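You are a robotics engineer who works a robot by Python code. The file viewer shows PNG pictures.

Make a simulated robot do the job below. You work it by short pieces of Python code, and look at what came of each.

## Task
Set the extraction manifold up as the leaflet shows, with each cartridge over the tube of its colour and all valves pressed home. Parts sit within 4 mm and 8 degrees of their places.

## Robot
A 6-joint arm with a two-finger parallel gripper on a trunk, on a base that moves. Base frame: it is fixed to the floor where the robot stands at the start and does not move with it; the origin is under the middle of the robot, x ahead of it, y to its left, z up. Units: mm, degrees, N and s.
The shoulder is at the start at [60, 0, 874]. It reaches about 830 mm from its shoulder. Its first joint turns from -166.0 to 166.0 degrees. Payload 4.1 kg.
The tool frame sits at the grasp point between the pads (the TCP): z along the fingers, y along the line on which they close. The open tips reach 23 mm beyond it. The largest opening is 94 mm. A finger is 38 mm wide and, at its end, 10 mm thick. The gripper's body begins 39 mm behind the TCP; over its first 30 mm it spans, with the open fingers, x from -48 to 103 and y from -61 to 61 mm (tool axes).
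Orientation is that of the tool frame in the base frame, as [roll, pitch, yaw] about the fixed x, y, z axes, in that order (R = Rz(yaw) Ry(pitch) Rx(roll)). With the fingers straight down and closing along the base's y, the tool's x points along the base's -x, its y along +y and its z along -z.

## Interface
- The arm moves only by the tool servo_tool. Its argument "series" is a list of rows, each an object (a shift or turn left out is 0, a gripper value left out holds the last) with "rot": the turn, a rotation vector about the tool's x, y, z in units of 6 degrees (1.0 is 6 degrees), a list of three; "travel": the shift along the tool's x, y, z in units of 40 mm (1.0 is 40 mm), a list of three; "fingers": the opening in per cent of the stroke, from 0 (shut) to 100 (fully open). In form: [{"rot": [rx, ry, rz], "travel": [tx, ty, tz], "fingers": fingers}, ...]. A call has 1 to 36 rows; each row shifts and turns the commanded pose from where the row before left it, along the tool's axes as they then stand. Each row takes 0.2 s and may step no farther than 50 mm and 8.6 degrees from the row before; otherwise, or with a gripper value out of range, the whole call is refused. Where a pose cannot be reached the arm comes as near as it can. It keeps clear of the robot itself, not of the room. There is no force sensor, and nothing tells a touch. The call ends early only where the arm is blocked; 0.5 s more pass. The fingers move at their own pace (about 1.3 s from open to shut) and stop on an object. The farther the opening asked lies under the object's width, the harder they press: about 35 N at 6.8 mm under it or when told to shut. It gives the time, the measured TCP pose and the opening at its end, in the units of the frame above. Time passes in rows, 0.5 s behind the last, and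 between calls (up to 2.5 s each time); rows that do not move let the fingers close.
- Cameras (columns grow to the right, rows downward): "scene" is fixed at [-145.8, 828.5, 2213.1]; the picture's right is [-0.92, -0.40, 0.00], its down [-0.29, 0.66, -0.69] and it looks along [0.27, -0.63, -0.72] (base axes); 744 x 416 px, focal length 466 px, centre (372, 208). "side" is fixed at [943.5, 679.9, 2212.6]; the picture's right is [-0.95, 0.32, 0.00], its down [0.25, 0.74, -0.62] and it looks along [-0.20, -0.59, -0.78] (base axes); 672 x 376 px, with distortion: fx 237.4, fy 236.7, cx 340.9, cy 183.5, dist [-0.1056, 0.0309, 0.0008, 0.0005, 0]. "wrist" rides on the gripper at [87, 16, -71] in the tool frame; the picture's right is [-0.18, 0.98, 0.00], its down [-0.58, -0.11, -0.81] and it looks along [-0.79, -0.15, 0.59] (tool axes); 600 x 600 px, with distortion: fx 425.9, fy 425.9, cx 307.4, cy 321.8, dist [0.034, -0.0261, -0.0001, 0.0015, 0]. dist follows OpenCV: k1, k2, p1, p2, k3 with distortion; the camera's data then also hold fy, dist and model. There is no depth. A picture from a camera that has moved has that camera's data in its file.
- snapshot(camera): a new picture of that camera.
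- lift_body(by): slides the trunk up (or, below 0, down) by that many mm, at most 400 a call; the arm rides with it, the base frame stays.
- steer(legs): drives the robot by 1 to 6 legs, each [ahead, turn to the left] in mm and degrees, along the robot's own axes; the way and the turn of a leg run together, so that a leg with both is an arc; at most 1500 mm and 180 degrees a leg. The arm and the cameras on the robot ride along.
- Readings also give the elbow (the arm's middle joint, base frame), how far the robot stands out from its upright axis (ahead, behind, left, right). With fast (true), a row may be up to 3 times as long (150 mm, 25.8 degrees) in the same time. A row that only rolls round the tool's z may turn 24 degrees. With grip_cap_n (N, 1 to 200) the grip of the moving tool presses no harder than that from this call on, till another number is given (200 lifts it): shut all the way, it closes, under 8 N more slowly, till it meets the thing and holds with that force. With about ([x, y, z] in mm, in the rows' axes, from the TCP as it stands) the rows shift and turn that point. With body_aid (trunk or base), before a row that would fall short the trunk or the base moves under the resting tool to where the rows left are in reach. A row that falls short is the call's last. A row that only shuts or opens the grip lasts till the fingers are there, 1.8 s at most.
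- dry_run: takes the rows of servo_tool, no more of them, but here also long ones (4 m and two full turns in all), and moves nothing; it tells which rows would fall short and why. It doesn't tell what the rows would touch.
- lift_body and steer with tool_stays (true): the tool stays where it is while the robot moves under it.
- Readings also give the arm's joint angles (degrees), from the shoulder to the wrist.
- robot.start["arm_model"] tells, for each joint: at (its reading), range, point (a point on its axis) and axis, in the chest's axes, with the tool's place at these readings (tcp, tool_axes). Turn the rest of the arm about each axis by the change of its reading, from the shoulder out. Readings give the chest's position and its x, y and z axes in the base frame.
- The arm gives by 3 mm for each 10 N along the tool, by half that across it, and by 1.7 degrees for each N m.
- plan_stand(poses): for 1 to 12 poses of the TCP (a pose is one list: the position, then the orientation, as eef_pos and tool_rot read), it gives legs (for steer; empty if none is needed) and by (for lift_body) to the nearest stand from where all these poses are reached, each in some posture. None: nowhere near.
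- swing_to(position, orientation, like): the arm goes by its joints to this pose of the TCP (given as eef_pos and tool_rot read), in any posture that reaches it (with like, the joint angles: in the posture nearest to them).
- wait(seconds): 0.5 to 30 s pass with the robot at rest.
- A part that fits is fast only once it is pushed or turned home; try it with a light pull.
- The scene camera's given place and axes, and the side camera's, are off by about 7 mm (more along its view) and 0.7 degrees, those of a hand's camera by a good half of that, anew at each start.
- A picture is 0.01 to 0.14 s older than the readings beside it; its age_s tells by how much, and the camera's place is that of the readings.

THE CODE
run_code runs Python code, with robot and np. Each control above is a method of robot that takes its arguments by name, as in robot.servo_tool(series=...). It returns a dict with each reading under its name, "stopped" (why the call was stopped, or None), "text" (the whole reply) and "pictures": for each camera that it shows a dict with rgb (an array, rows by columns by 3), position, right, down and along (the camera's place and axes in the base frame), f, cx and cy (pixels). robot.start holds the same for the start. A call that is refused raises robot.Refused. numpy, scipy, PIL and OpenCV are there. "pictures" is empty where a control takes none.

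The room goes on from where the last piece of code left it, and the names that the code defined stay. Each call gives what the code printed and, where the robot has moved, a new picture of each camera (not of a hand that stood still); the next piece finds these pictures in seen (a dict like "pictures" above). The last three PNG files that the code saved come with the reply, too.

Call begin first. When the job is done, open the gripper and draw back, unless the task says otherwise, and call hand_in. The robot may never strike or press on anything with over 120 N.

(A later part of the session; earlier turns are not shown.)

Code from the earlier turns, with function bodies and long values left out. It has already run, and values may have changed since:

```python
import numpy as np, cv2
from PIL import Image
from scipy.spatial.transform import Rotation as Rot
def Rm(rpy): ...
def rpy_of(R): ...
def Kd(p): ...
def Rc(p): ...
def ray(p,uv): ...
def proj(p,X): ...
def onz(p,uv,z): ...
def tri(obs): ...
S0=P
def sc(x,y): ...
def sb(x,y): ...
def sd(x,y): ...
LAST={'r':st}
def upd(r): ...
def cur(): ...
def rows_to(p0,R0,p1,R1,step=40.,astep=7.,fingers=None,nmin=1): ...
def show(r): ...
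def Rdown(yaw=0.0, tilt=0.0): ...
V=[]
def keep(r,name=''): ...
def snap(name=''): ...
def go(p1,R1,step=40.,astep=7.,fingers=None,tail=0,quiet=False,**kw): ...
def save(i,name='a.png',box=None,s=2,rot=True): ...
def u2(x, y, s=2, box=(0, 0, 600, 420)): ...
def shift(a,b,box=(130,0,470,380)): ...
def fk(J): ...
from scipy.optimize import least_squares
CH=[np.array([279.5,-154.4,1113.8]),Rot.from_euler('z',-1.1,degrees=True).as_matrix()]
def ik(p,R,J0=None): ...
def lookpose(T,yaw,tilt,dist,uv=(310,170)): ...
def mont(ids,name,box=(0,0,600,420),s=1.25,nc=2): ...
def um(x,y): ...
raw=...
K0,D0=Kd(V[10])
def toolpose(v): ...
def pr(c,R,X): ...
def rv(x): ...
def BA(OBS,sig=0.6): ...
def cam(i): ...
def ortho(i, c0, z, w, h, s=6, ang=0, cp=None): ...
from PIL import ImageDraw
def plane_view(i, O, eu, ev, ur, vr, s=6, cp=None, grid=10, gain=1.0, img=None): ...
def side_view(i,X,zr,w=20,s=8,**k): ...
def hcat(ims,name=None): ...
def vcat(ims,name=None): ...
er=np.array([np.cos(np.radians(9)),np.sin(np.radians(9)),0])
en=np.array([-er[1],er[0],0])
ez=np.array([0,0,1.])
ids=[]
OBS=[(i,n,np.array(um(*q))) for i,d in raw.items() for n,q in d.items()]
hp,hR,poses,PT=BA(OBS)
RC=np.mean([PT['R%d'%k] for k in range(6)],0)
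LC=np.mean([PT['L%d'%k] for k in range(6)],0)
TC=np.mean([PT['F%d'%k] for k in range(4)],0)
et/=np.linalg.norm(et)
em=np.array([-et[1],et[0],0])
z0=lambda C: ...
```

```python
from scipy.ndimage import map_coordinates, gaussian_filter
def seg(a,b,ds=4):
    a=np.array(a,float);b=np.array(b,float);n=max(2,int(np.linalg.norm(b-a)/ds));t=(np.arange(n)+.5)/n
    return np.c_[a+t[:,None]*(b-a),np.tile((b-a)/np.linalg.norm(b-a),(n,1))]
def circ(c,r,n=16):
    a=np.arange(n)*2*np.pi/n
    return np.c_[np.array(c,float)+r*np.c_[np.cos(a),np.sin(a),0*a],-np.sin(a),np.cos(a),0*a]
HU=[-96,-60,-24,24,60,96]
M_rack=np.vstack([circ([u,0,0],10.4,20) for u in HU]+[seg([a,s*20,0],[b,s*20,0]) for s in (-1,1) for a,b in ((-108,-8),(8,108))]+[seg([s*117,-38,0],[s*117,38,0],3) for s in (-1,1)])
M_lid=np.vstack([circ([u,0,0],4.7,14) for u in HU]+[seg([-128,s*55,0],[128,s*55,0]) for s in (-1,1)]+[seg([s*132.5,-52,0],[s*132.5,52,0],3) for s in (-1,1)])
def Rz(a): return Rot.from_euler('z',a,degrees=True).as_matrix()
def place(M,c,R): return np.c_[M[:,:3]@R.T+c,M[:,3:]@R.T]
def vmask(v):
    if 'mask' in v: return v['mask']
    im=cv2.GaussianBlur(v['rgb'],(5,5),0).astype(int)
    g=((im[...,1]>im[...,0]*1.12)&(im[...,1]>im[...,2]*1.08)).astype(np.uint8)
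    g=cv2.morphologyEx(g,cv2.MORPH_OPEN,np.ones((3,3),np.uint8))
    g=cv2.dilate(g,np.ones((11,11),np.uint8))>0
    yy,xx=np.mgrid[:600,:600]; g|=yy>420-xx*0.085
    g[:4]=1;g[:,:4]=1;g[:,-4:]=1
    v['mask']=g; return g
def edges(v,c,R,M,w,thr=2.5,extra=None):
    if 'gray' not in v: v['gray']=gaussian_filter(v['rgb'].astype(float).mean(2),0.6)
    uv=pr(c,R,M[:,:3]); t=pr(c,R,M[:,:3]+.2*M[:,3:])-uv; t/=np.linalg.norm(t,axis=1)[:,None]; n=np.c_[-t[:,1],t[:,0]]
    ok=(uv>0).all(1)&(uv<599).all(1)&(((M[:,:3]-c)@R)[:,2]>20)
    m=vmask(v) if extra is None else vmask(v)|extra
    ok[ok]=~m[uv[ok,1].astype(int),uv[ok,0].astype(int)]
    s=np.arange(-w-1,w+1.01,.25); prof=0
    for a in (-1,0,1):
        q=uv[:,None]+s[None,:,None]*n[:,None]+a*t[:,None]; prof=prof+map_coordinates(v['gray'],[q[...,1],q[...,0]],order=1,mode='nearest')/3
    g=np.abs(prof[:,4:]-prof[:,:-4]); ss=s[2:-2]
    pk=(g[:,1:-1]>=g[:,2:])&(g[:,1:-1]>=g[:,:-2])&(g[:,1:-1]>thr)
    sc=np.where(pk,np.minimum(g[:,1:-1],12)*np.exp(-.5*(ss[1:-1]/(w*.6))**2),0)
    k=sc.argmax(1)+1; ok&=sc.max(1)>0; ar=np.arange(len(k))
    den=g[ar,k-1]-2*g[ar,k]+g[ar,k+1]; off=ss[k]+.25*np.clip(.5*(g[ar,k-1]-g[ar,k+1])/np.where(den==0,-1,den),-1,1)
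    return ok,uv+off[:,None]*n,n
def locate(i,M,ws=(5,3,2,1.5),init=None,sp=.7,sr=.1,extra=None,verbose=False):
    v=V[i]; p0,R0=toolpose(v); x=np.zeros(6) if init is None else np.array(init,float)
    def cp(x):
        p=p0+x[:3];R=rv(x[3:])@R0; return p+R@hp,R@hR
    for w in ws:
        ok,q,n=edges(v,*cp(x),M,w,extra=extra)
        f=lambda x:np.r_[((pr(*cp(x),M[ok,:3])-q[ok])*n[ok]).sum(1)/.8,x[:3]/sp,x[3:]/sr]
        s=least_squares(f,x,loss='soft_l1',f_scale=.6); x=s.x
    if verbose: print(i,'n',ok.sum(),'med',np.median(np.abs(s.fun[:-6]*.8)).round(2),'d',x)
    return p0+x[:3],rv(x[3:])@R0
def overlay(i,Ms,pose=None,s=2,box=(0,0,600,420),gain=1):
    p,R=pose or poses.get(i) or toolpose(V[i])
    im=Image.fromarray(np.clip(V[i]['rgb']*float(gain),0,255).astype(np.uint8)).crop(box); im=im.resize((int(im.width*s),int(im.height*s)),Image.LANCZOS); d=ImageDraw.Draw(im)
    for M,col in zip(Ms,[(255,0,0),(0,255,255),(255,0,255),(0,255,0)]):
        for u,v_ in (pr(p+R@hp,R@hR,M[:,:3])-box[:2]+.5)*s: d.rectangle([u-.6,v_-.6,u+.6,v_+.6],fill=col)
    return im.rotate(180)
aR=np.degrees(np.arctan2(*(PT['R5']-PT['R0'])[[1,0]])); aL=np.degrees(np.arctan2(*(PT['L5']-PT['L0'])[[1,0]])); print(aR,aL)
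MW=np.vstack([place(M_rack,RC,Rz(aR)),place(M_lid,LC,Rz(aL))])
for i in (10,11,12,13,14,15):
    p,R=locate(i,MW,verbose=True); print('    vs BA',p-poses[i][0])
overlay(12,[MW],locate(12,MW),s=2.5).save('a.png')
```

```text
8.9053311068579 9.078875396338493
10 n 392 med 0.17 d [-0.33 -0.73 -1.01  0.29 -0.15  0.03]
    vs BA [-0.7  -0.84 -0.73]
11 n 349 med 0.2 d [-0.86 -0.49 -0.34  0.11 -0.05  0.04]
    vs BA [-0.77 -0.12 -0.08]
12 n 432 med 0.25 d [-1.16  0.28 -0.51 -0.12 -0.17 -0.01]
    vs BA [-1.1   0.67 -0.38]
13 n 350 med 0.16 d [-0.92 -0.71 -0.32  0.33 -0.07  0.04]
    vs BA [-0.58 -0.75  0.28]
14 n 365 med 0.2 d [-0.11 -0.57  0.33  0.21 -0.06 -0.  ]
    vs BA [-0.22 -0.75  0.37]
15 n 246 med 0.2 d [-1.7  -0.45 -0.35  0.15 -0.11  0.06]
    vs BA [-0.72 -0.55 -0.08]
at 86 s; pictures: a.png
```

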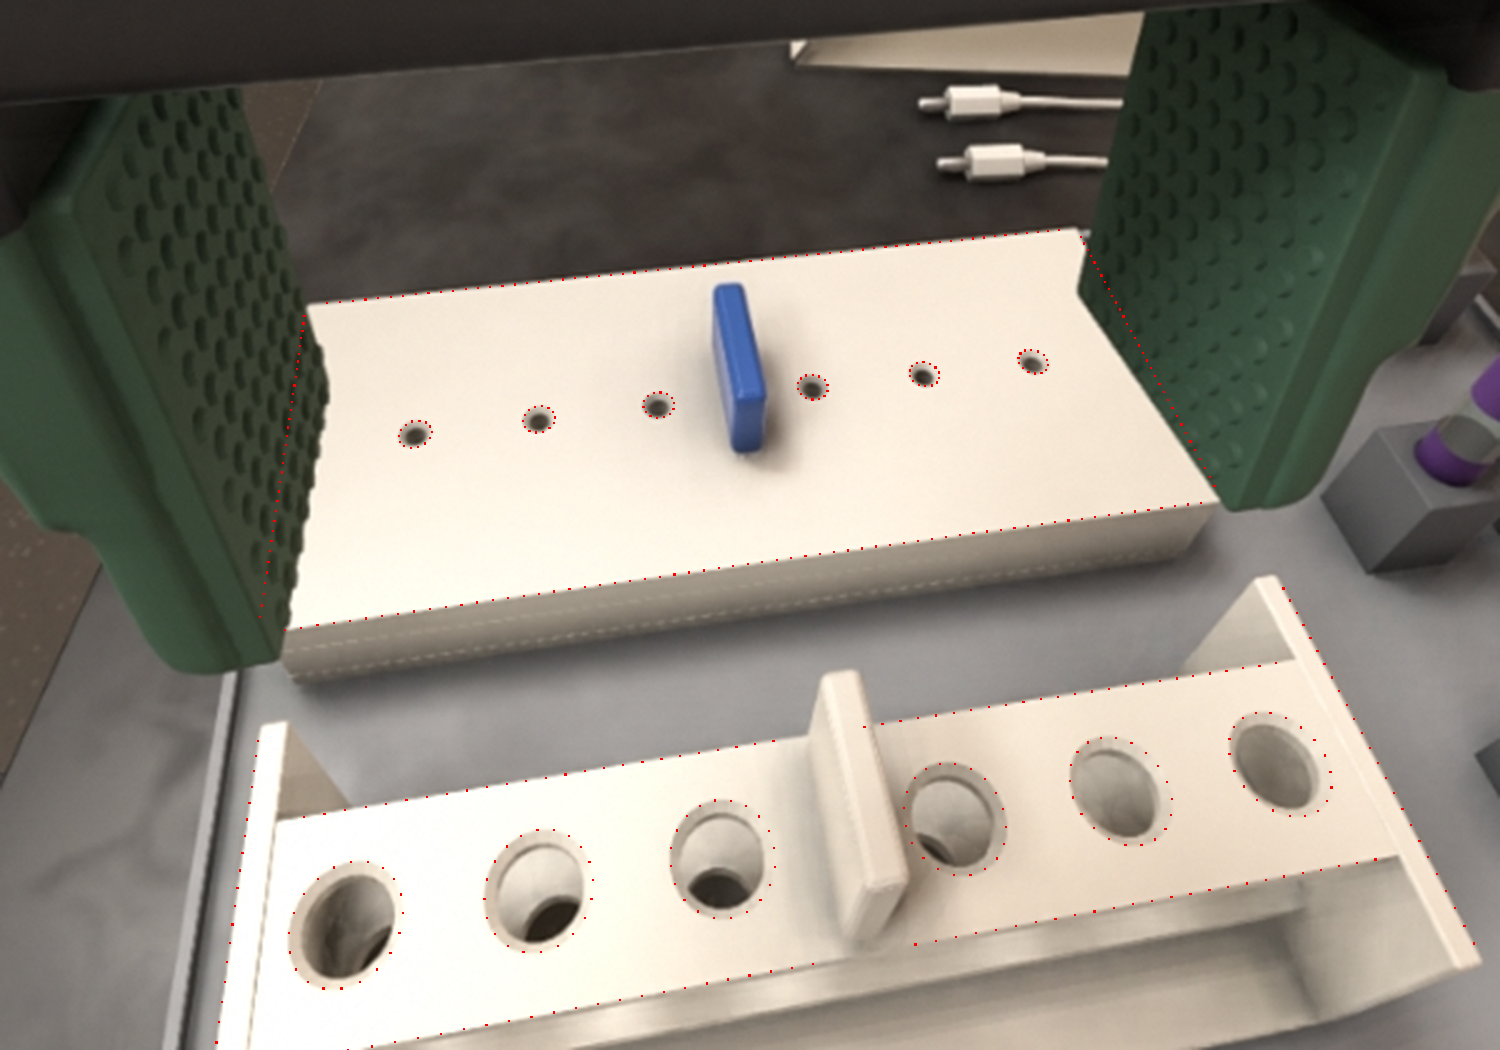

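```python
go([760,-100,1100],Rdown(0,0),quiet=True)
r=go([752,-130,1060],Rdown(99,0),tail=2)
def rel(d,n=1,tail=0,fingers=None,rot=(0,0,0),**kw):
    p0,R0=cur(); rows=rows_to(p0,R0,p0+np.array(d,float),rv(rot)@R0,step=1e3,nmin=n,fingers=fingers)+[{'travel':[0,0,0]}]*tail
    return upd(robot.servo_tool(series=rows,**kw))
log=[]
def meas(tag):
    i=snap(tag); p,R=locate(i,MW,sp=1.5,sr=.3); v=V[i]; q,Q=fk(v['J'])
    log.append((tag,p,R,v['tp'],toolpose(v)[0],CH[1]@q+CH[0]))
    if len(log)>1:
        a,b=log[-2],log[-1]; print(tag,'vis',b[1]-a[1],'rot',np.degrees(Rot.from_matrix(b[2]@a[2].T).as_rotvec()),'read',b[4]-a[4],'fk',b[5]-a[5],'t',LAST['r']['t'])
meas('0')
for d,n,tl in [((0,0,0),1,2),((1,0,0),1,0),((1,0,0),1,0),((0,1,0),1,0),((0,-1,0),1,2),((.4,0,0),1,2),((0,0,-10),2,0),((0,0,0),1,2),((0,0,10),2,2),((0,0,-20),5,2),((0,0,20),5,2),((10,0,0),2,2),((-10,0,0),2,2),((0,3,0),1,2),((0,-3,0),1,2),((0,0,-3),1,2),((0,0,3),1,2)]:
    rel(d,n,tl); meas(str(d))
```

```text
t 92.8 pos [750.9, -130.2, 1060.4] rot [179.8, 0.0, -81.2] grip 94.1 J [-4.4, 15.3, 0.0, 110.2, 0.0, 54.7, -95.5] base [281.9, -152.3, -1.0] trunk [-543.0, 47.0] stop None
(0, 0, 0) vis [ 0.05 -0.1   0.43] rot [-0.07  0.07 -0.08] read [-0.96  0.19  0.39] fk [-0.04  0.72 -0.  ] t 93.5
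(1, 0, 0) vis [ 1.35 -0.39 -1.07] rot [ 0.18 -0.09 -0.06] read [ 2.34 -0.09 -0.54] fk [ 1.35 -0.64  0.1 ] t 94.0
(1, 0, 0) vis [0.83 0.28 0.93] rot [-0.19  0.1   0.06] read [-0.11 -0.41  1.1 ] fk [0.8  0.05 0.31] t 94.5
(0, 1, 0) vis [-0.29  0.84  0.59] rot [-0.01 -0.01  0.  ] read [-0.61  0.89  0.18] fk [-0.04  0.72 -0.  ] t 95.2
(0, -1, 0) vis [ 0.6  -1.02 -0.16] rot [0.01 0.01 0.02] read [ 0.6  -0.89  0.01] fk [ 0.64 -0.69  0.52] t 95.8
(0.4, 0, 0) vis [0.01 0.02 0.02] rot [ 0.   -0.01 -0.01] read [ 0.   -0.    0.05] fk [0. 0. 0.] t 96.5
(0, 0, -10) vis [  0.56   0.22 -10.21] rot [0.02 0.08 0.02] read [ 0.52  0.26 -9.93] fk [  0.04   0.   -10.32] t 97.3
(0, 0, 0) vis [-0.05  0.    0.07] rot [ 0.   -0.02 -0.02] read [-0.05 -0.    0.1 ] fk [0. 0. 0.] t 97.9
(0, 0, 10) vis [-0.63  0.57 10.91] rot [-0.03 -0.08 -0.01] read [-0.06  0.47 10.16] fk [-0.3   0.71 11.04] t 98.8
(0, 0, -20) vis [  0.21   0.52 -22.41] rot [0.23 0.08 0.09] read [ -0.03  -0.43 -19.73] fk [ -0.92  -0.78 -20.87] t 100.3
(0, 0, 20) vis [ 0.64  0.15 21.04] rot [-0.28  0.02  0.07] read [-0.23  0.1  19.5 ] fk [ 0.04  0.73 19.84] t 101.8
(10, 0, 0) vis [ 9.13 -0.45 -0.09] rot [ 0.16 -0.27 -0.22] read [10.73 -0.91  0.09] fk [10.62 -0.85  0.51] t 102.7
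(-10, 0, 0) vis [-8.76 -0.28  0.48] rot [-0.11  0.21  0.16] read [-9.96  0.14  0.3 ] fk [-9.78  0.18 -0.2 ] t 103.6
(0, 3, 0) vis [-1.42  3.6   1.85] rot [-0.36  0.01 -0.  ] read [-1.07  4.17 -0.08] fk [-0.73  3.58  0.21] t 104.3
(0, -3, 0) vis [ 0.98 -2.86 -1.82] rot [0.35 0.05 0.07] read [ 0.09 -3.12 -0.28] fk [ 0.18 -2.88  0.  ] t 105.0
(0, 0, -3) vis [-0.63 -0.61 -3.87] rot [ 0.01 -0.13 -0.14] read [ 1.33 -0.29 -3.83] fk [ 0.33 -0.7  -3.92] t 105.7
(0, 0, 3) vis [0.94 0.37 4.18] rot [-0.05  0.12  0.15] read [-1.07 -0.18  4.46] fk [-0.29 -0.02  3.92] t 106.4
at 106 s; pictures: scene, wrist, side
```

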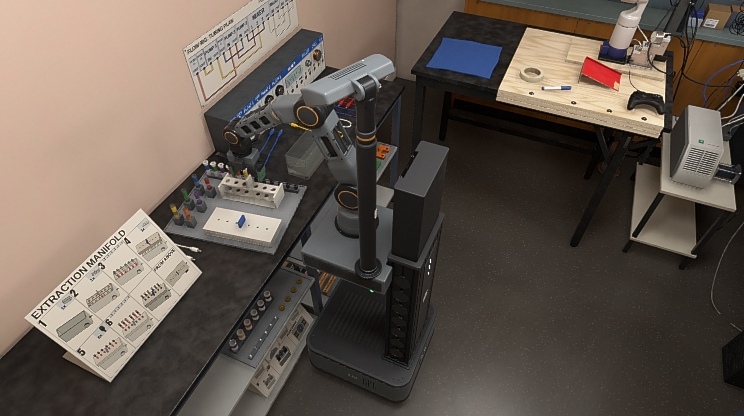

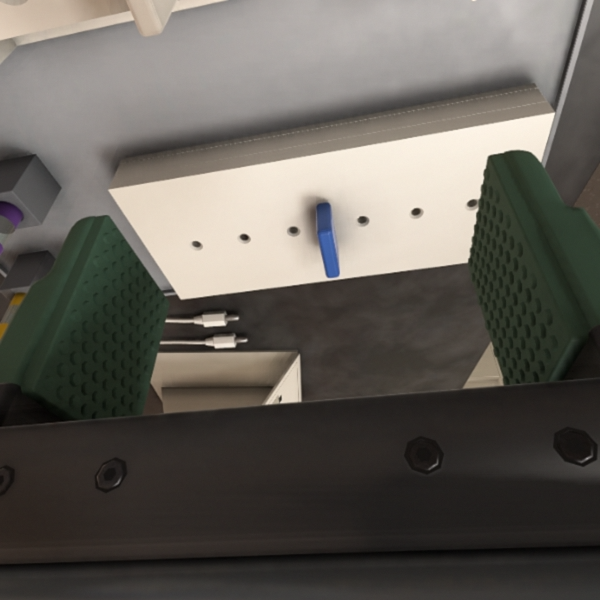

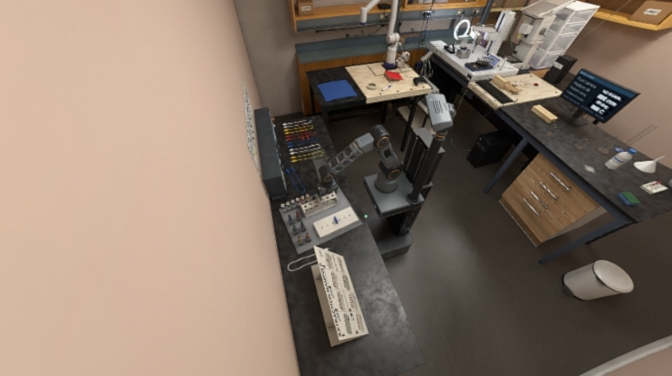

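```python
n0=len(V)-len(log)
rows=[]
for k,l in enumerate(log):
    v=V[n0+k]; R0=log[0][2]
    def inv(p,R): return -R0@(R.T@(LC-p))
    q,Q=fk(v['J']); a=inv(l[1],l[2]); b=inv(*toolpose(v)); c=inv(CH[1]@q+CH[0],CH[1]@Q); e=inv(v['tp'],v['tR'])
    rows.append(np.r_[a,b-a,c-a,e-a]); print(l[0].ljust(12),v['J'],a-rows[0][:3],'read',b-a,'fk',c-a)
print(np.std(rows,0))
# FK against the adjusted poses
for i in poses:
    q,Q=fk(V[i]['J']); print(i,CH[1]@q+CH[0]-poses[i][0],np.degrees(Rot.from_matrix(CH[1]@Q@poses[i][1].T).as_rotvec()))
```

```text
0            [-4.4, 15.3, 0.0, 110.2, 0.0, 54.7, -95.5] [0. 0. 0.] read [ 0.93 -0.67 -0.51] fk [-0.07 -1.72  1.62]
(0, 0, 0)    [-4.5, 15.3, 0.0, 110.2, 0.0, 54.7, -95.3] [ 0.03 -0.27  0.31] read [ 0.03 -0.26 -0.47] fk [ 0.06 -0.71  1.31]
(1, 0, 0)    [-4.4, 15.5, 0.0, 109.9, 0.0, 54.8, -95.4] [ 1.73 -0.15 -0.42] read [ 0.64 -0.43 -0.24] fk [-0.3  -1.47  2.15]
(1, 0, 0)    [-4.4, 15.6, 0.0, 109.7, 0.0, 54.9, -95.3] [ 2.15 -0.41  0.16] read [ 0.18 -0.36  0.43] fk [ 0.28 -1.15  1.88]
(0, 1, 0)    [-4.5, 15.6, 0.0, 109.7, 0.0, 54.9, -95.2] [1.89 0.41 0.73] read [-0.32 -0.57 -0.15] fk [ 0.5  -1.24  1.31]
(0, -1, 0)   [-4.4, 15.6, 0.0, 109.6, 0.0, 54.9, -95.4] [ 2.42 -0.59  0.6 ] read [-0.43 -0.43  0.03] fk [ 0.69 -0.94  1.95]
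(0.4, 0, 0)  [-4.4, 15.6, 0.0, 109.6, 0.0, 54.9, -95.4] [ 2.46 -0.56  0.61] read [-0.46 -0.46  0.06] fk [ 0.65 -0.96  1.93]
(0, 0, -10)  [-4.4, 16.6, 0.0, 110.2, 0.0, 53.4, -95.4] [ 2.78 -0.3  -9.55] read [-0.11 -0.39  0.32] fk [ 0.12 -1.23  1.79]
(0, 0, 0)    [-4.4, 16.6, 0.0, 110.2, 0.0, 53.4, -95.4] [ 2.81 -0.28 -9.47] read [-0.17 -0.41  0.34] fk [ 0.1  -1.25  1.71]
(0, 0, 10)   [-4.5, 15.5, 0.0, 109.6, 0.0, 55.0, -95.3] [2.37 0.2  1.37] read [ 0.26 -0.57 -0.44] fk [ 0.47 -1.02  1.9 ]
(0, 0, -20)  [-4.4, 17.4, 0.0, 111.0, 0.0, 51.9, -95.4] [  2.22   1.28 -20.58] read [ 0.72 -1.96  1.82] fk [-0.75 -2.89  3.  ]
(0, 0, 20)   [-4.5, 15.5, 0.0, 109.8, 0.0, 54.9, -95.3] [ 2.59  0.66 -0.1 ] read [-0.05 -1.29  0.83] fk [-0.91 -1.55  2.34]
(10, 0, 0)   [-4.3, 17.2, 0.0, 107.3, 0.0, 55.8, -95.5] [12.91  0.73  0.04] read [ 0.3 -2.3  0.8] fk [-0.9  -2.48  2.79]
(-10, 0, 0)  [-4.4, 15.6, 0.0, 109.6, 0.0, 55.0, -95.4] [3.23 0.08 0.37] read [ 0.04 -1.3   0.88] fk [-0.72 -1.64  2.19]
(0, 3, 0)    [-4.9, 15.5, 0.0, 109.7, 0.0, 55.0, -94.9] [1.79 2.65 1.52] read [ 0.22  0.33 -0.31] fk [-0.01 -0.64  1.24]
(0, -3, 0)   [-4.5, 15.5, 0.0, 109.7, 0.0, 55.0, -95.3] [2.49 0.77 0.39] read [-0.38 -1.04  0.46] fk [-0.53 -1.64  2.37]
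(0, 0, -3)   [-4.4, 15.9, 0.0, 109.9, 0.0, 54.4, -95.4] [ 2.5   0.23 -3.49] read [ 1.21 -0.68  0.56] fk [-0.18 -1.8   2.33]
(0, 0, 3)    [-4.4, 15.5, 0.0, 109.7, 0.0, 55.0, -95.3] [2.79 0.43 0.62] read [-0.24 -1.21  0.81] fk [-0.59 -1.99  2.14]
[2.61 0.76 5.51 0.47 0.62 0.59 0.51 0.57 0.47 0.52 0.79 0.69]
10 [-0.99 -0.76  2.08] [ 0.04 -0.04 -0.04]
11 [-0.87 -1.12  1.69] [-0.03  0.08  0.06]
12 [-0.64 -0.73  1.55] [-0.05 -0.08  0.07]
13 [-0.92  0.07  1.74] [ 0.03 -0.05 -0.07]
14 [-0.05 -0.08  2.12] [ 0.   -0.17 -0.05]
15 [ 0.38 -0.35  1.57] [ 0.06 -0.   -0.03]
16 [-1.27 -0.13  1.03] [-0.02  0.01  0.12]
17 [-0.24  0.27  0.99] [ 0.06 -0.02 -0.07]
18 [-0.75 -0.79  1.09] [0.05 0.09 0.04]
19 [-0.34 -0.83  1.78] [ 0.01 -0.06  0.07]
20 [-0.7  -0.25  1.85] [ 0.05  0.08 -0.01]
21 [-0.37 -0.69  1.27] [ 0.07 -0.08  0.03]
22 [-0.11 -0.73  1.27] [ 0.    0.03 -0.03]
23 [-0.65 -1.4   2.24] [-0.03 -0.02 -0.02]
24 [-0.93 -0.31  2.53] [ 0.05 -0.02  0.04]
25 [-1.35 -0.1   1.68] [-0.   -0.06 -0.02]
26 [-0.89  0.14  2.46] [-0.   -0.02 -0.02]
27 [-0.4  -0.89  1.99] [-0.1   0.12 -0.02]
28 [ 0.01 -0.71  2.19] [ 0.04 -0.05  0.05]
29 [-0.26 -0.4   1.62] [0.1  0.06 0.07]
30 [-0.46  0.06  1.63] [-0.14 -0.01  0.11]
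at 106 s; pictures: none, as the robot has not moved
```

```python
off=np.mean([CH[1]@fk(V[i]['J'])[0]+CH[0]-poses[i][0] for i in poses],0); CH[0]=CH[0]-off; print(off,CH[0])
def fkw(J):
    q,Q=fk(J); u,s_,vt=np.linalg.svd(CH[1]@Q); return CH[1]@q+CH[0],u@vt
_tp_old=toolpose
def toolpose(v):
    p,R=_tp_old(v)
    if v.get('nofk') or abs(v['base'][0]-281.9)>5: return p,R
    q,Q=fkw(v['J']); return .45*p+.55*q, Rot.from_matrix([R,Q]).mean().as_matrix()
def measured(r=None):
    r=r or LAST['r']; q,Q=fkw(r['joint angles'])
    return .3*np.array(r['eef_pos'])+.7*q, Rot.from_matrix([Rm(r['tool_rot']),Q]).mean([.35,.65]).as_matrix()
CMD={'p':measured()[0],'R':measured()[1]}
def run_rows(rows,gain=.35,**kw):
    while rows:
        part=rows[:36]; rows=rows[36:]
        r=upd(robot.servo_tool(series=part,**kw)); p,R=CMD['p'].copy(),CMD['R'].copy()
        for w in part:
            p=p+R@np.array(w.get('travel',[0,0,0]))*40; R=R@rv(np.array(w.get('rot',[0,0,0]))*6.)
        q,Q=measured(); e=q-p; a=np.degrees(Rot.from_matrix(Q@R.T).as_rotvec())
        if r['stopped'] or np.linalg.norm(e)>5: CMD['p'],CMD['R']=q,Q
        else: CMD['p'],CMD['R']=p+gain*e,rv(gain*a)@R
        LAST['e']=e;LAST['a']=a
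        if r['stopped']: print('STOPPED',r['stopped']); break
    return r
def mv(p1,R1=None,step=35.,astep=6.,fingers=None,tail=1,gain=.35,quiet=False,nmin=1,**kw):
    R1=CMD['R'] if R1 is None else R1
    rows=rows_to(CMD['p'],CMD['R'],np.array(p1,float),R1,step,astep,fingers,nmin)+[{'travel':[0,0,0]}]*tail
    r=run_rows(rows,gain,**kw)
    if not quiet: print('t',r['t'],'at',measured()[0],'err',measured()[0]-p1,'aerr',np.degrees(Rot.from_matrix(measured()[1]@R1.T).as_rotvec()),'grip',r['grip_width'],'trunk',r['trunk travel left (down, up)'][1])
    return r
def grip(w,tail=2,**kw):
    r=run_rows([{'fingers':float(np.clip(w/94.*100,0,100))}]+[{'travel':[0,0,0]}]*tail,gain=0,**kw); print('grip',r['grip_width'],'t',r['t'],'e',LAST['e']); return r
def pads(w): return np.vstack([np.vstack([seg([-19,s*w/2,23],[19,s*w/2,23],2),seg([19,s*w/2,-30],[19,s*w/2,23],2),seg([-19,s*w/2,-30],[-19,s*w/2,23],2),seg([-19,s*w/2,0],[19,s*w/2,0],2)]) for s in (-1,1)])
ims=[]
for w in (60,20,0):
    r=grip(w); i=snap('w'); ims.append(overlay(i,[pads(r['grip_width'])],(np.zeros(3),np.eye(3)),s=2,box=(130,130,480,420),gain=1.5))
ims.append(overlay(12,[pads(94.1)],(np.zeros(3),np.eye(3)),s=2,box=(0,130,600,420),gain=1.5))
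vcat([hcat(ims[:2]),ims[3]],'a.png'); ims[2].save('b.png')
```

```text
[-0.56 -0.46  1.73] [ 280.06 -153.94 1112.07]
grip 60.0 t 107.8 e [0.   0.03 0.  ]
grip 19.9 t 109.4 e [ 0.48 -0.07  0.33]
grip 0.0 t 110.8 e [ 0.48 -0.04  0.3 ]
at 111 s; pictures: scene, wrist, side, a.png, b.png
```

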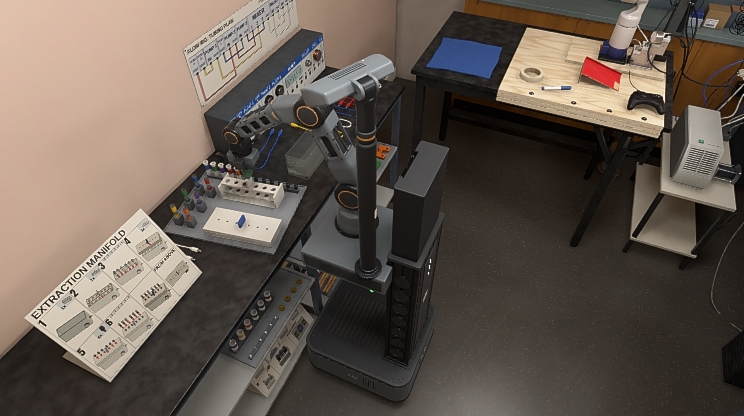

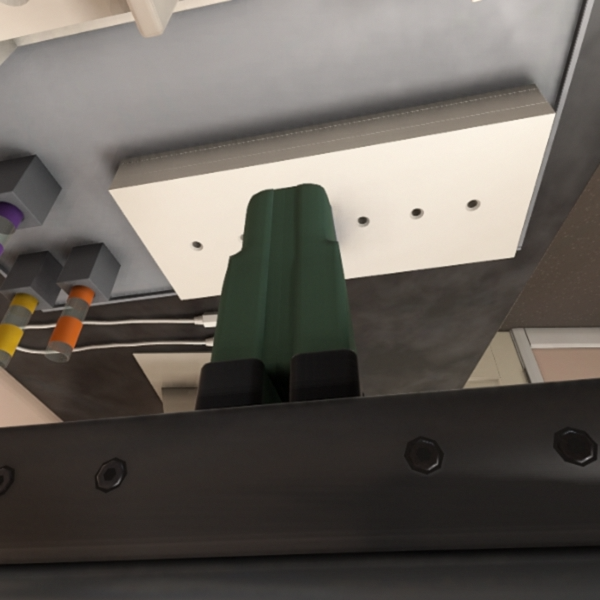

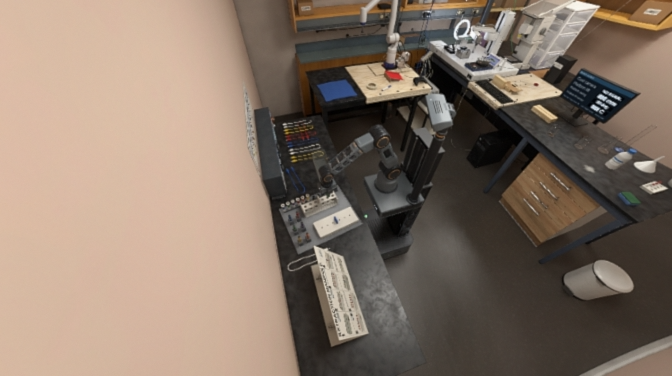

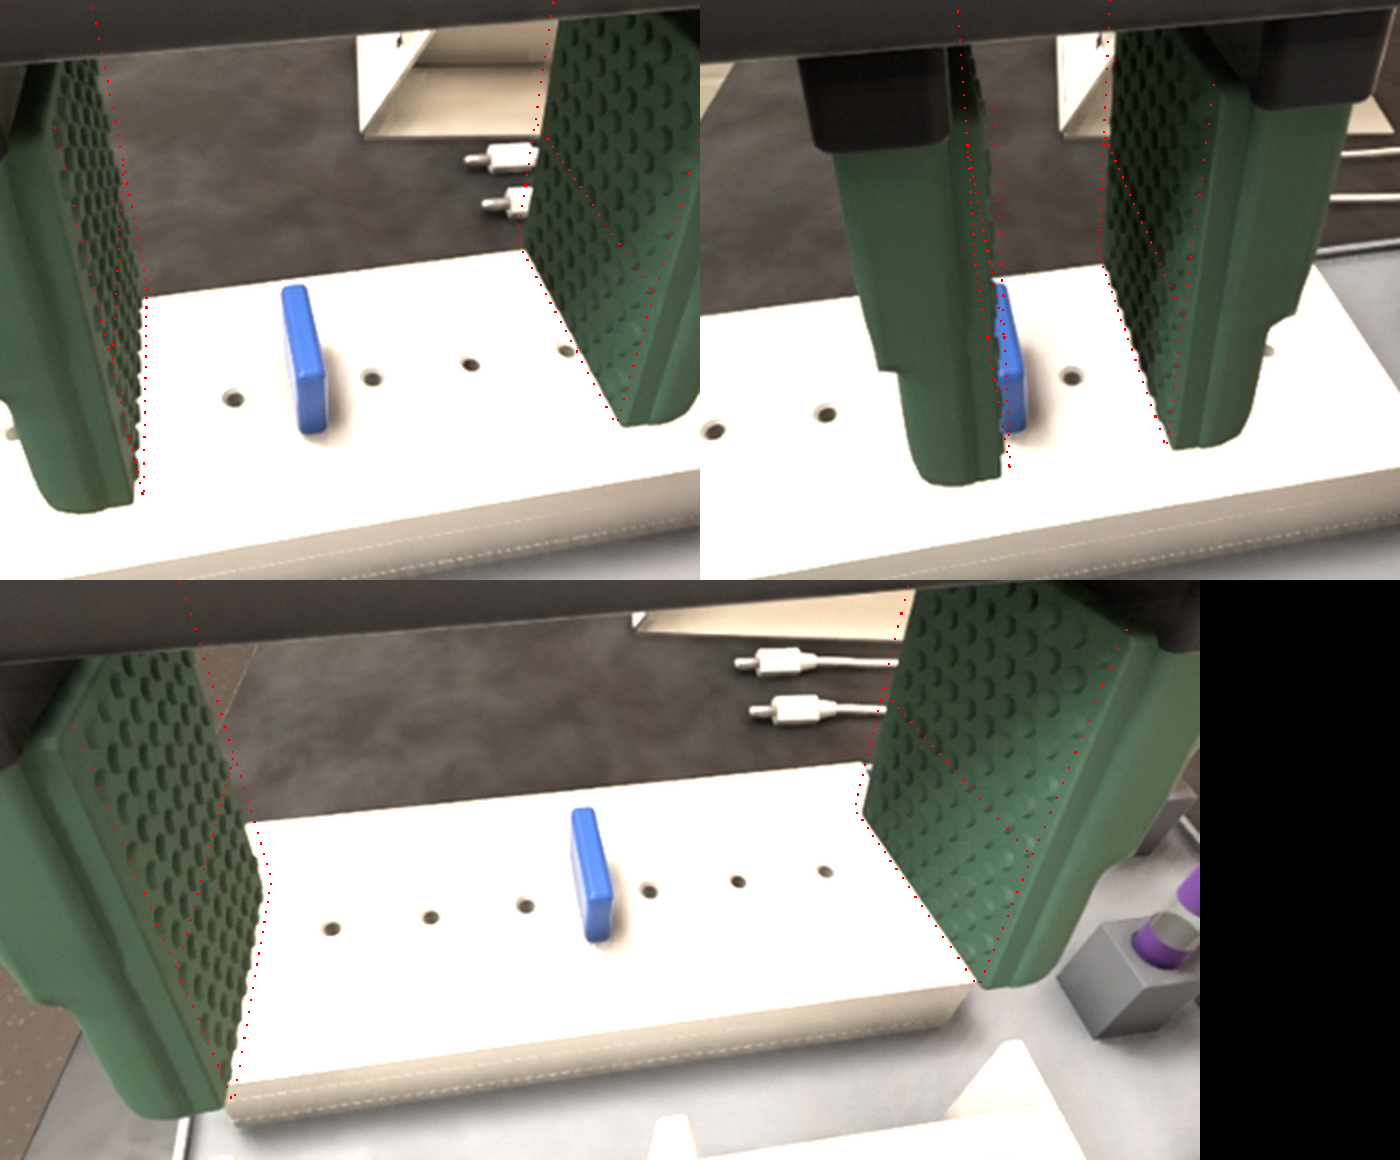

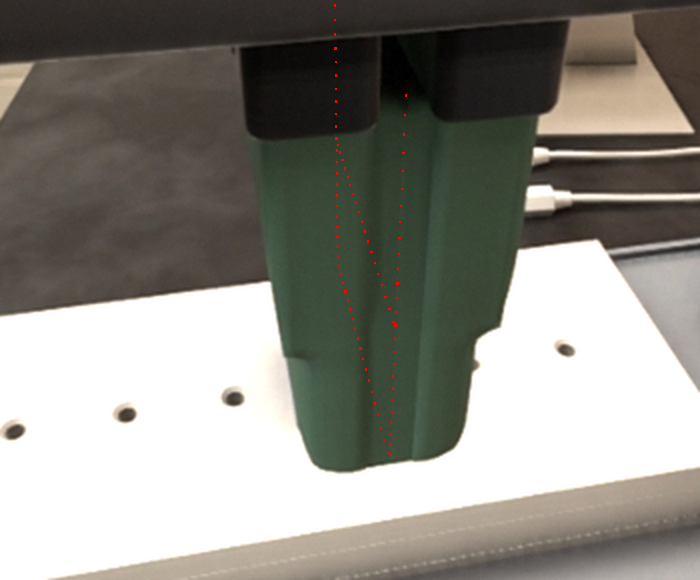

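```python
grip(32)
Rg=Rdown(aR+90,0)
mv([RC[0],RC[1],1020],Rg)
mv([RC[0],RC[1],1000],Rg)
i=snap('rack above'); MR=place(M_rack,RC,Rz(aR)); p,R=locate(i,MW,verbose=True)
mv([RC[0],RC[1],959.5],Rg,step=12)
i=snap('rack at'); p,R=locate(i,MW,verbose=True); print(p)
overlay(i,[MW],(p,R)).save('a.png')
```

```text
grip 31.9 t 112.4 e [-0.   -0.03 -0.57]
t 113.3 at [ 758.58 -147.18 1019.93] err [ 0.61 -1.   -0.07] aerr [ 0.17 -0.23  0.23] grip 31.9 trunk 47.0
t 114.2 at [ 758.86 -145.8   999.95] err [ 0.9   0.39 -0.05] aerr [ 0.15 -0.29  0.26] grip 31.9 trunk 47.0
52 n 184 med 0.21 d [-0.36  1.04  0.37 -0.11 -0.04  0.11]
t 115.5 at [ 758.37 -145.13  959.26] err [ 0.4   1.05 -0.24] aerr [ 0.14 -0.29  0.32] grip 31.9 trunk 47.0
53 n 109 med 0.28 d [-0.09  0.42 -0.49  0.27 -0.01  0.03]
[ 758.42 -144.56  959.22]
at 116 s; pictures: scene, wrist, side, a.png
```

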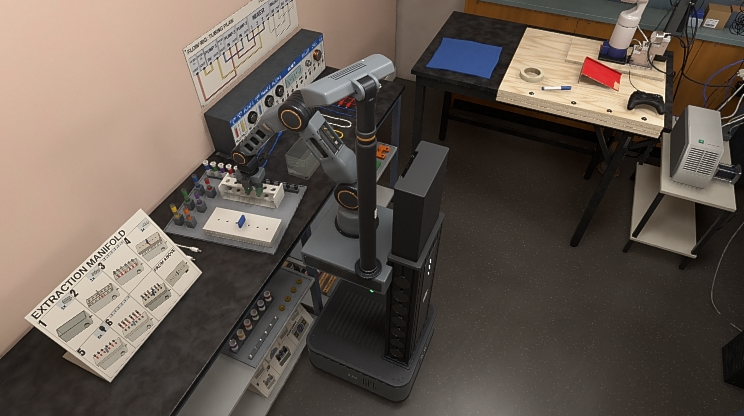

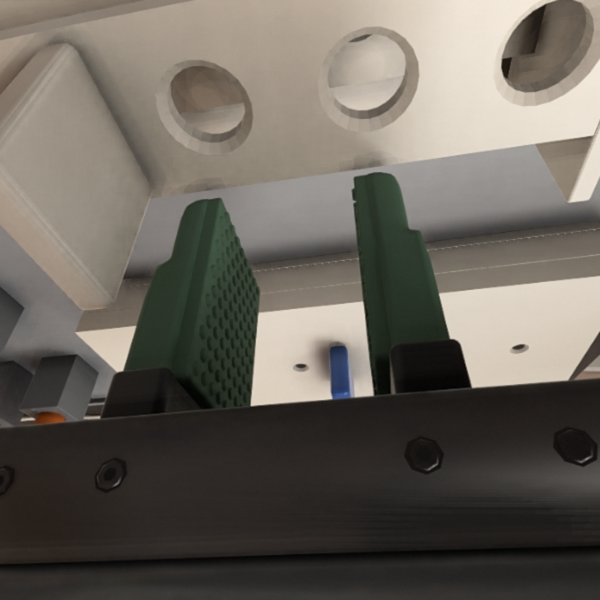

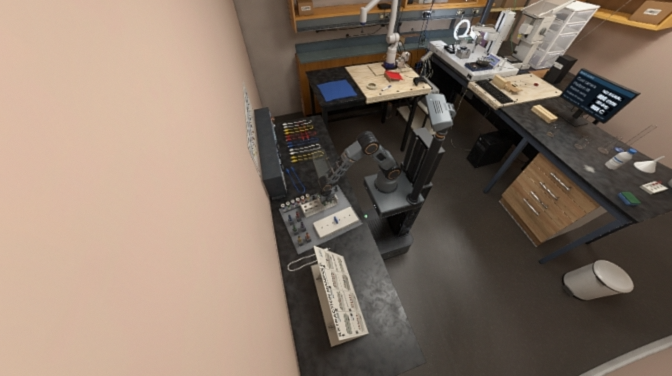

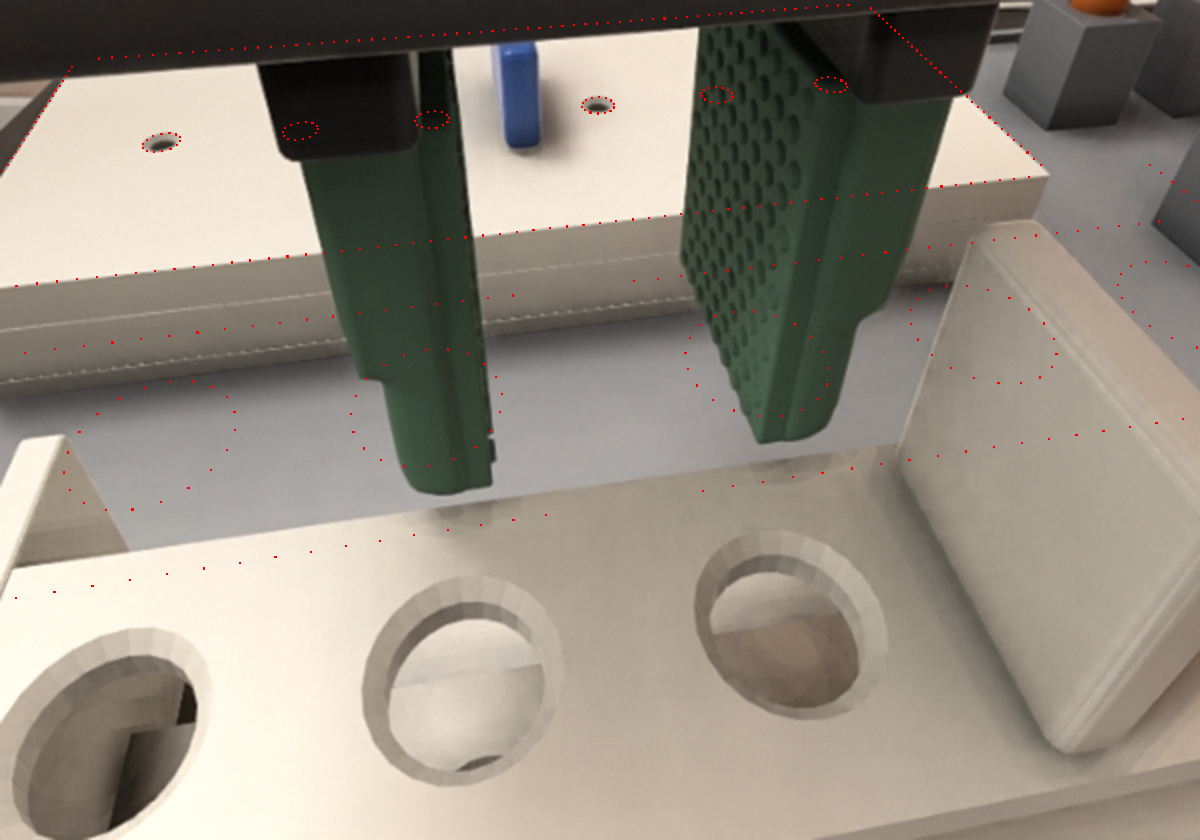

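```python
i=53
for q in [(100,735),(463,680),(790,623)]:
    o,R_=cam(i); uv=u2(*q); n=cv2.undistortPoints(np.array([[uv]],float),K0,D0)[0,0]; d=R_@np.r_[n,1]
    print([ (o+d*(z-o[2])/d[2]).round(1) for z in (931.4,945,960)])
a=Image.fromarray(S0['scene']['rgb']).crop((160,140,330,270)).resize((850,650),Image.LANCZOS)
b=Image.fromarray(seen['scene']['rgb']).crop((160,140,330,270)).resize((850,650),Image.LANCZOS)
c=Image.fromarray(S0['side']['rgb']).crop((270,165,380,255)).resize((850,695),Image.LANCZOS)
d=Image.fromarray(seen['side']['rgb']).crop((270,165,380,255)).resize((850,695),Image.LANCZOS)
vcat([hcat([a,b]),hcat([c,d])],'a.png')
vcat([hcat([overlay(k,[MW],s=1.3) for k in (30,31)]),hcat([overlay(k,[MW],s=1.3) for k in (48,52)])],'b.png')
```

```text
[array([ 707.2, -191.4,  931.4]), array([ 714. , -196.9,  945. ]), array([ 721.5, -202.9,  960. ])]
[array([ 742.9, -186.8,  931.4]), array([ 744.6, -193. ,  945. ]), array([ 746.5, -199.7,  960. ])]
[array([ 778.7, -181.4,  931.4]), array([ 775.2, -188.3,  945. ]), array([ 771.5, -195.9,  960. ])]
at 116 s; pictures: a.png, b.png
```

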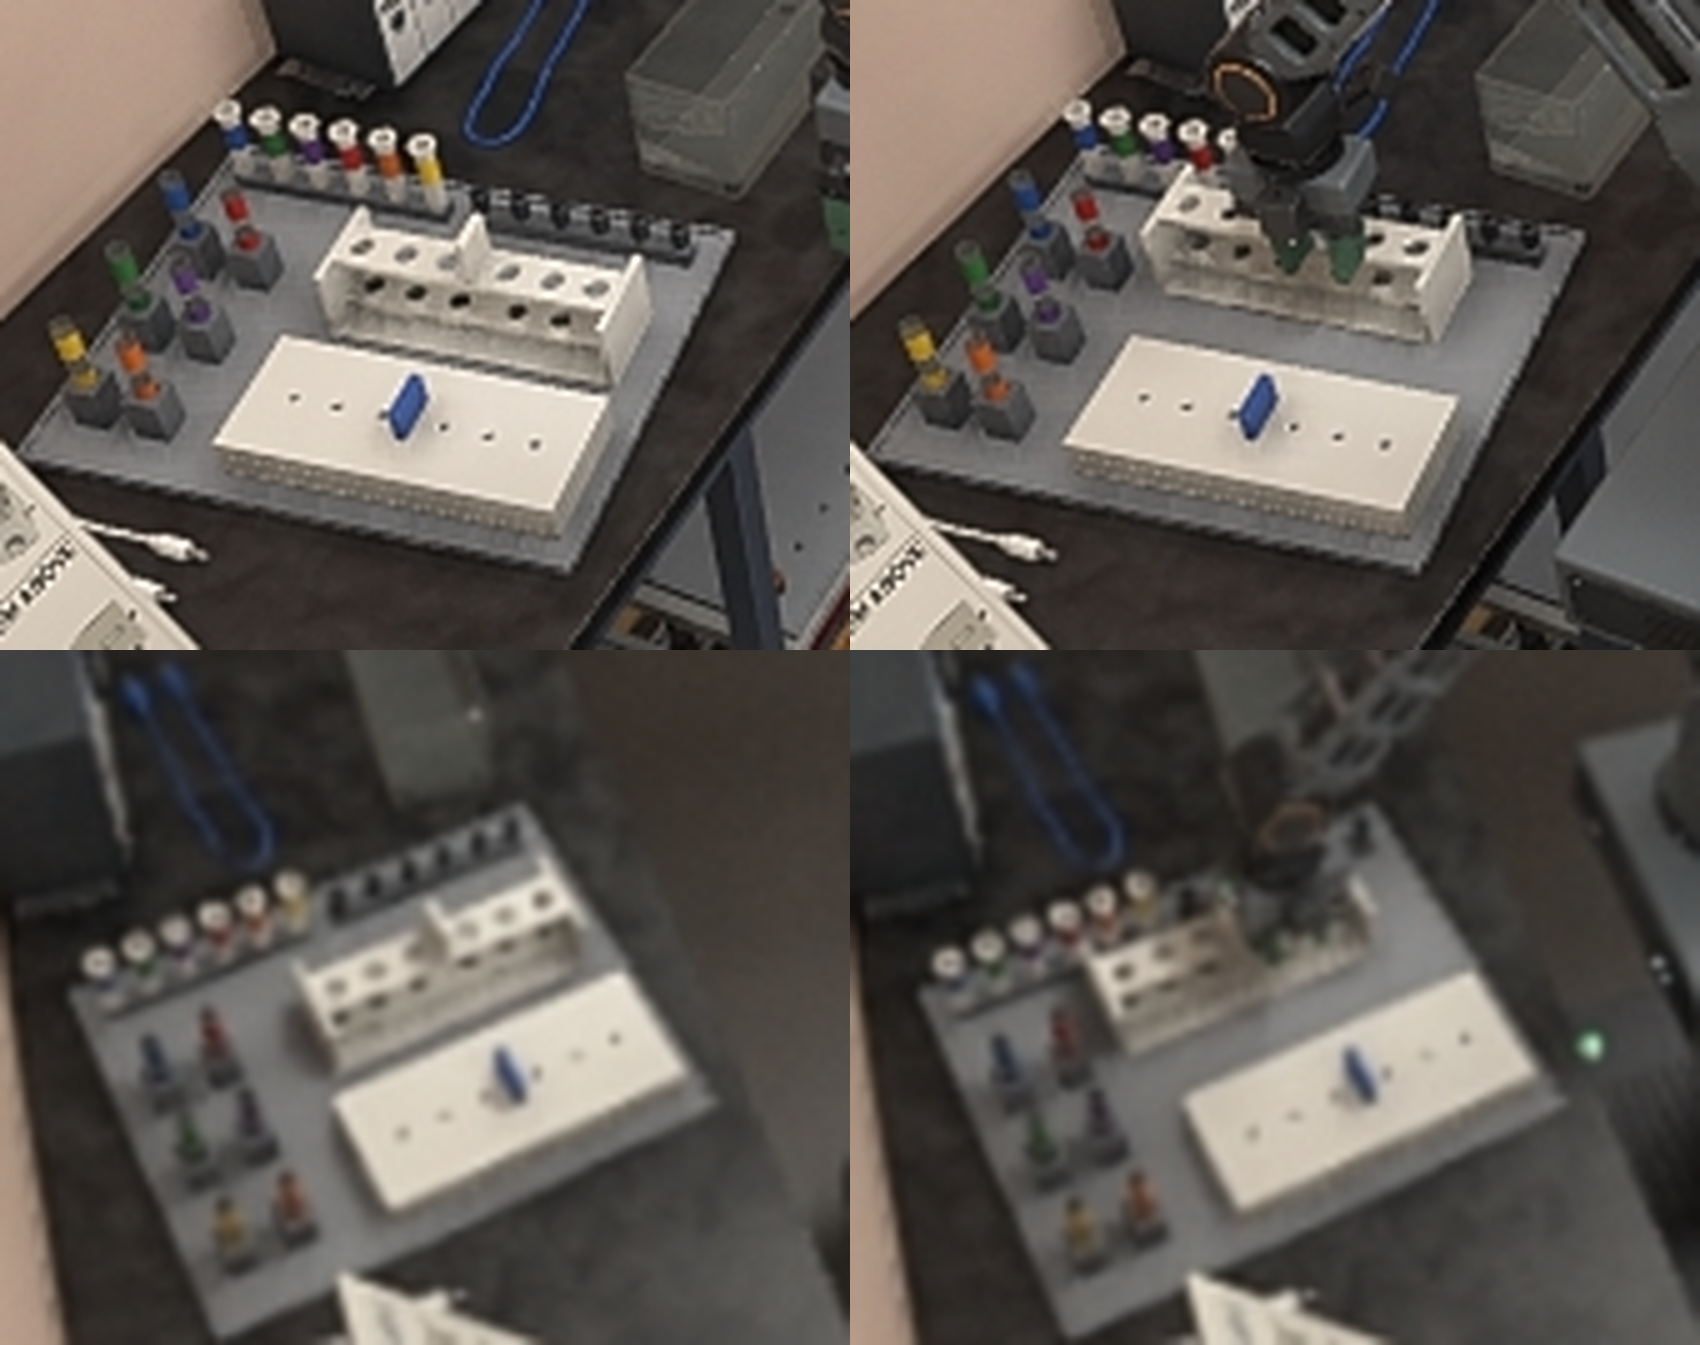

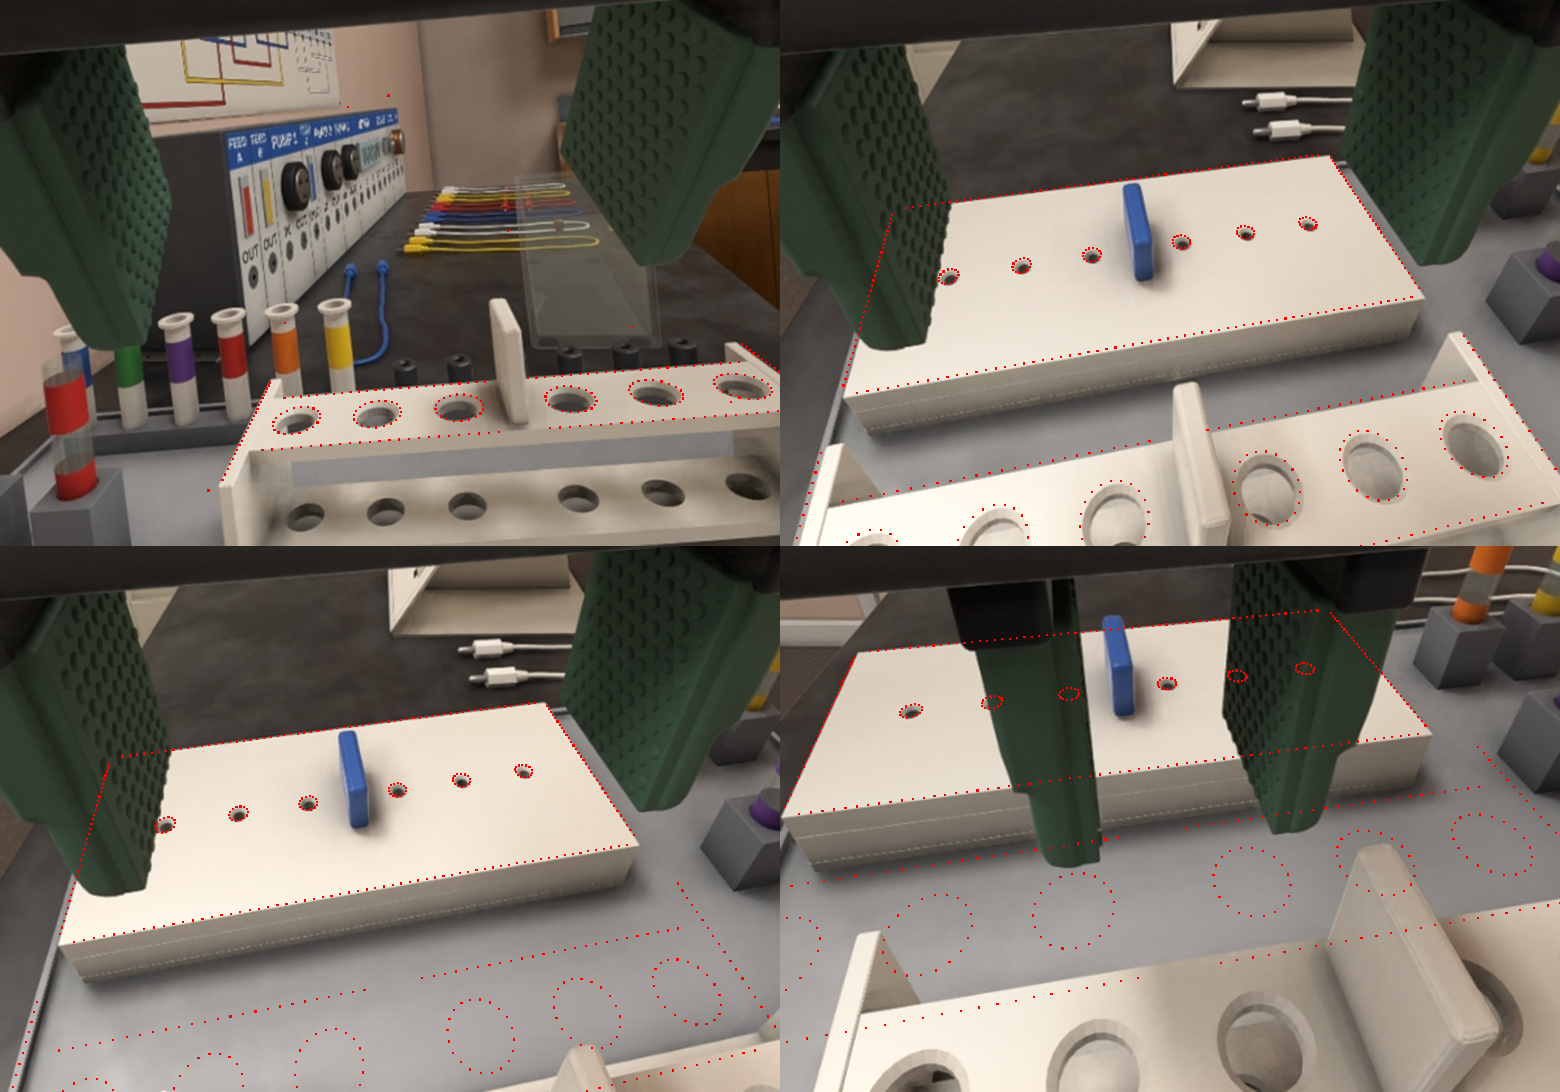

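```python
mv([RC[0],RC[1],1040],Rg,step=20)
mont(list(range(31,49)),'a.png',s=.5,nc=5)
mv([800,-175,1090],Rdown(98,-10),fingers=100,tail=4); i1=snap('rack2')
mv([770,-175,1090],Rdown(40,-10)); i2=snap('rack3')
def fit_obj(ids,M,c,a,ws=(8,5,3,2,1.5),free=(0,1,2,5),useposes=None,extra=None,R0=None):
    c=np.array(c,float); x=np.zeros(6); R0=Rz(a) if R0 is None else R0; free=list(free)
    cams={i:(useposes[i] if useposes and i in useposes else toolpose(V[i])) for i in ids}
    cams={i:(p+R@hp,R@hR) for i,(p,R) in cams.items()}
    def Mx(y):
        x=np.zeros(6);x[free]=y; return place(M,c+x[:3],rv(x[3:])@R0)
    y=np.zeros(len(free))
    for w in ws:
        E={i:edges(V[i],*cams[i],Mx(y),w,extra=extra) for i in ids}
        def f(y):
            m=Mx(y); return np.concatenate([((pr(*cams[i],m[E[i][0],:3])-E[i][1][E[i][0]])*E[i][2][E[i][0]]).sum(1) for i in ids]+[y*.02])
        s=least_squares(f,y,loss='soft_l1',f_scale=.5); y=s.x
    x[free]=y; print('fit n',len(s.fun),'med',np.median(np.abs(s.fun)).round(2),'c',c+x[:3],'rot',x[3:]+[0,0,a])
    return c+x[:3],rv(x[3:])@R0
for ids in ([53],[i1],[i2],[i1,i2]): c,R=fit_obj(ids,M_rack,[802.5,-178,931.4],8.0,free=(0,1,5))
RC=c; RR=R
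hcat([overlay(k,[place(M_rack,RC,RR),place(M_lid,LC,Rz(aL))],s=1.4) for k in (i1,i2)],'b.png')
```

```text
t 117.0 at [ 758.12 -146.31 1039.22] err [ 0.15 -0.13 -0.78] aerr [-0.05  0.1  -0.2 ] grip 31.9 trunk 47.0
t 118.5 at [ 798.96 -173.71 1089.67] err [-1.04  1.29 -0.33] aerr [-0.37 -0.03  0.2 ] grip 94.0 trunk 47.0
t 120.9 at [ 770.04 -173.7  1089.47] err [ 0.04  1.3  -0.53] aerr [-0.18  0.08 -0.01] grip 94.0 trunk 47.0
fit n 84 med 0.41 c [ 802.33 -177.36  931.4 ] rot [0.   0.   8.18]
fit n 253 med 0.21 c [ 802.9  -177.36  931.4 ] rot [0.   0.   8.26]
fit n 192 med 0.19 c [ 802.17 -177.17  931.4 ] rot [0.  0.  8.2]
fit n 441 med 0.32 c [ 802.76 -177.29  931.4 ] rot [0.   0.   8.26]
at 121 s; pictures: scene, wrist, side, a.png, b.png
```

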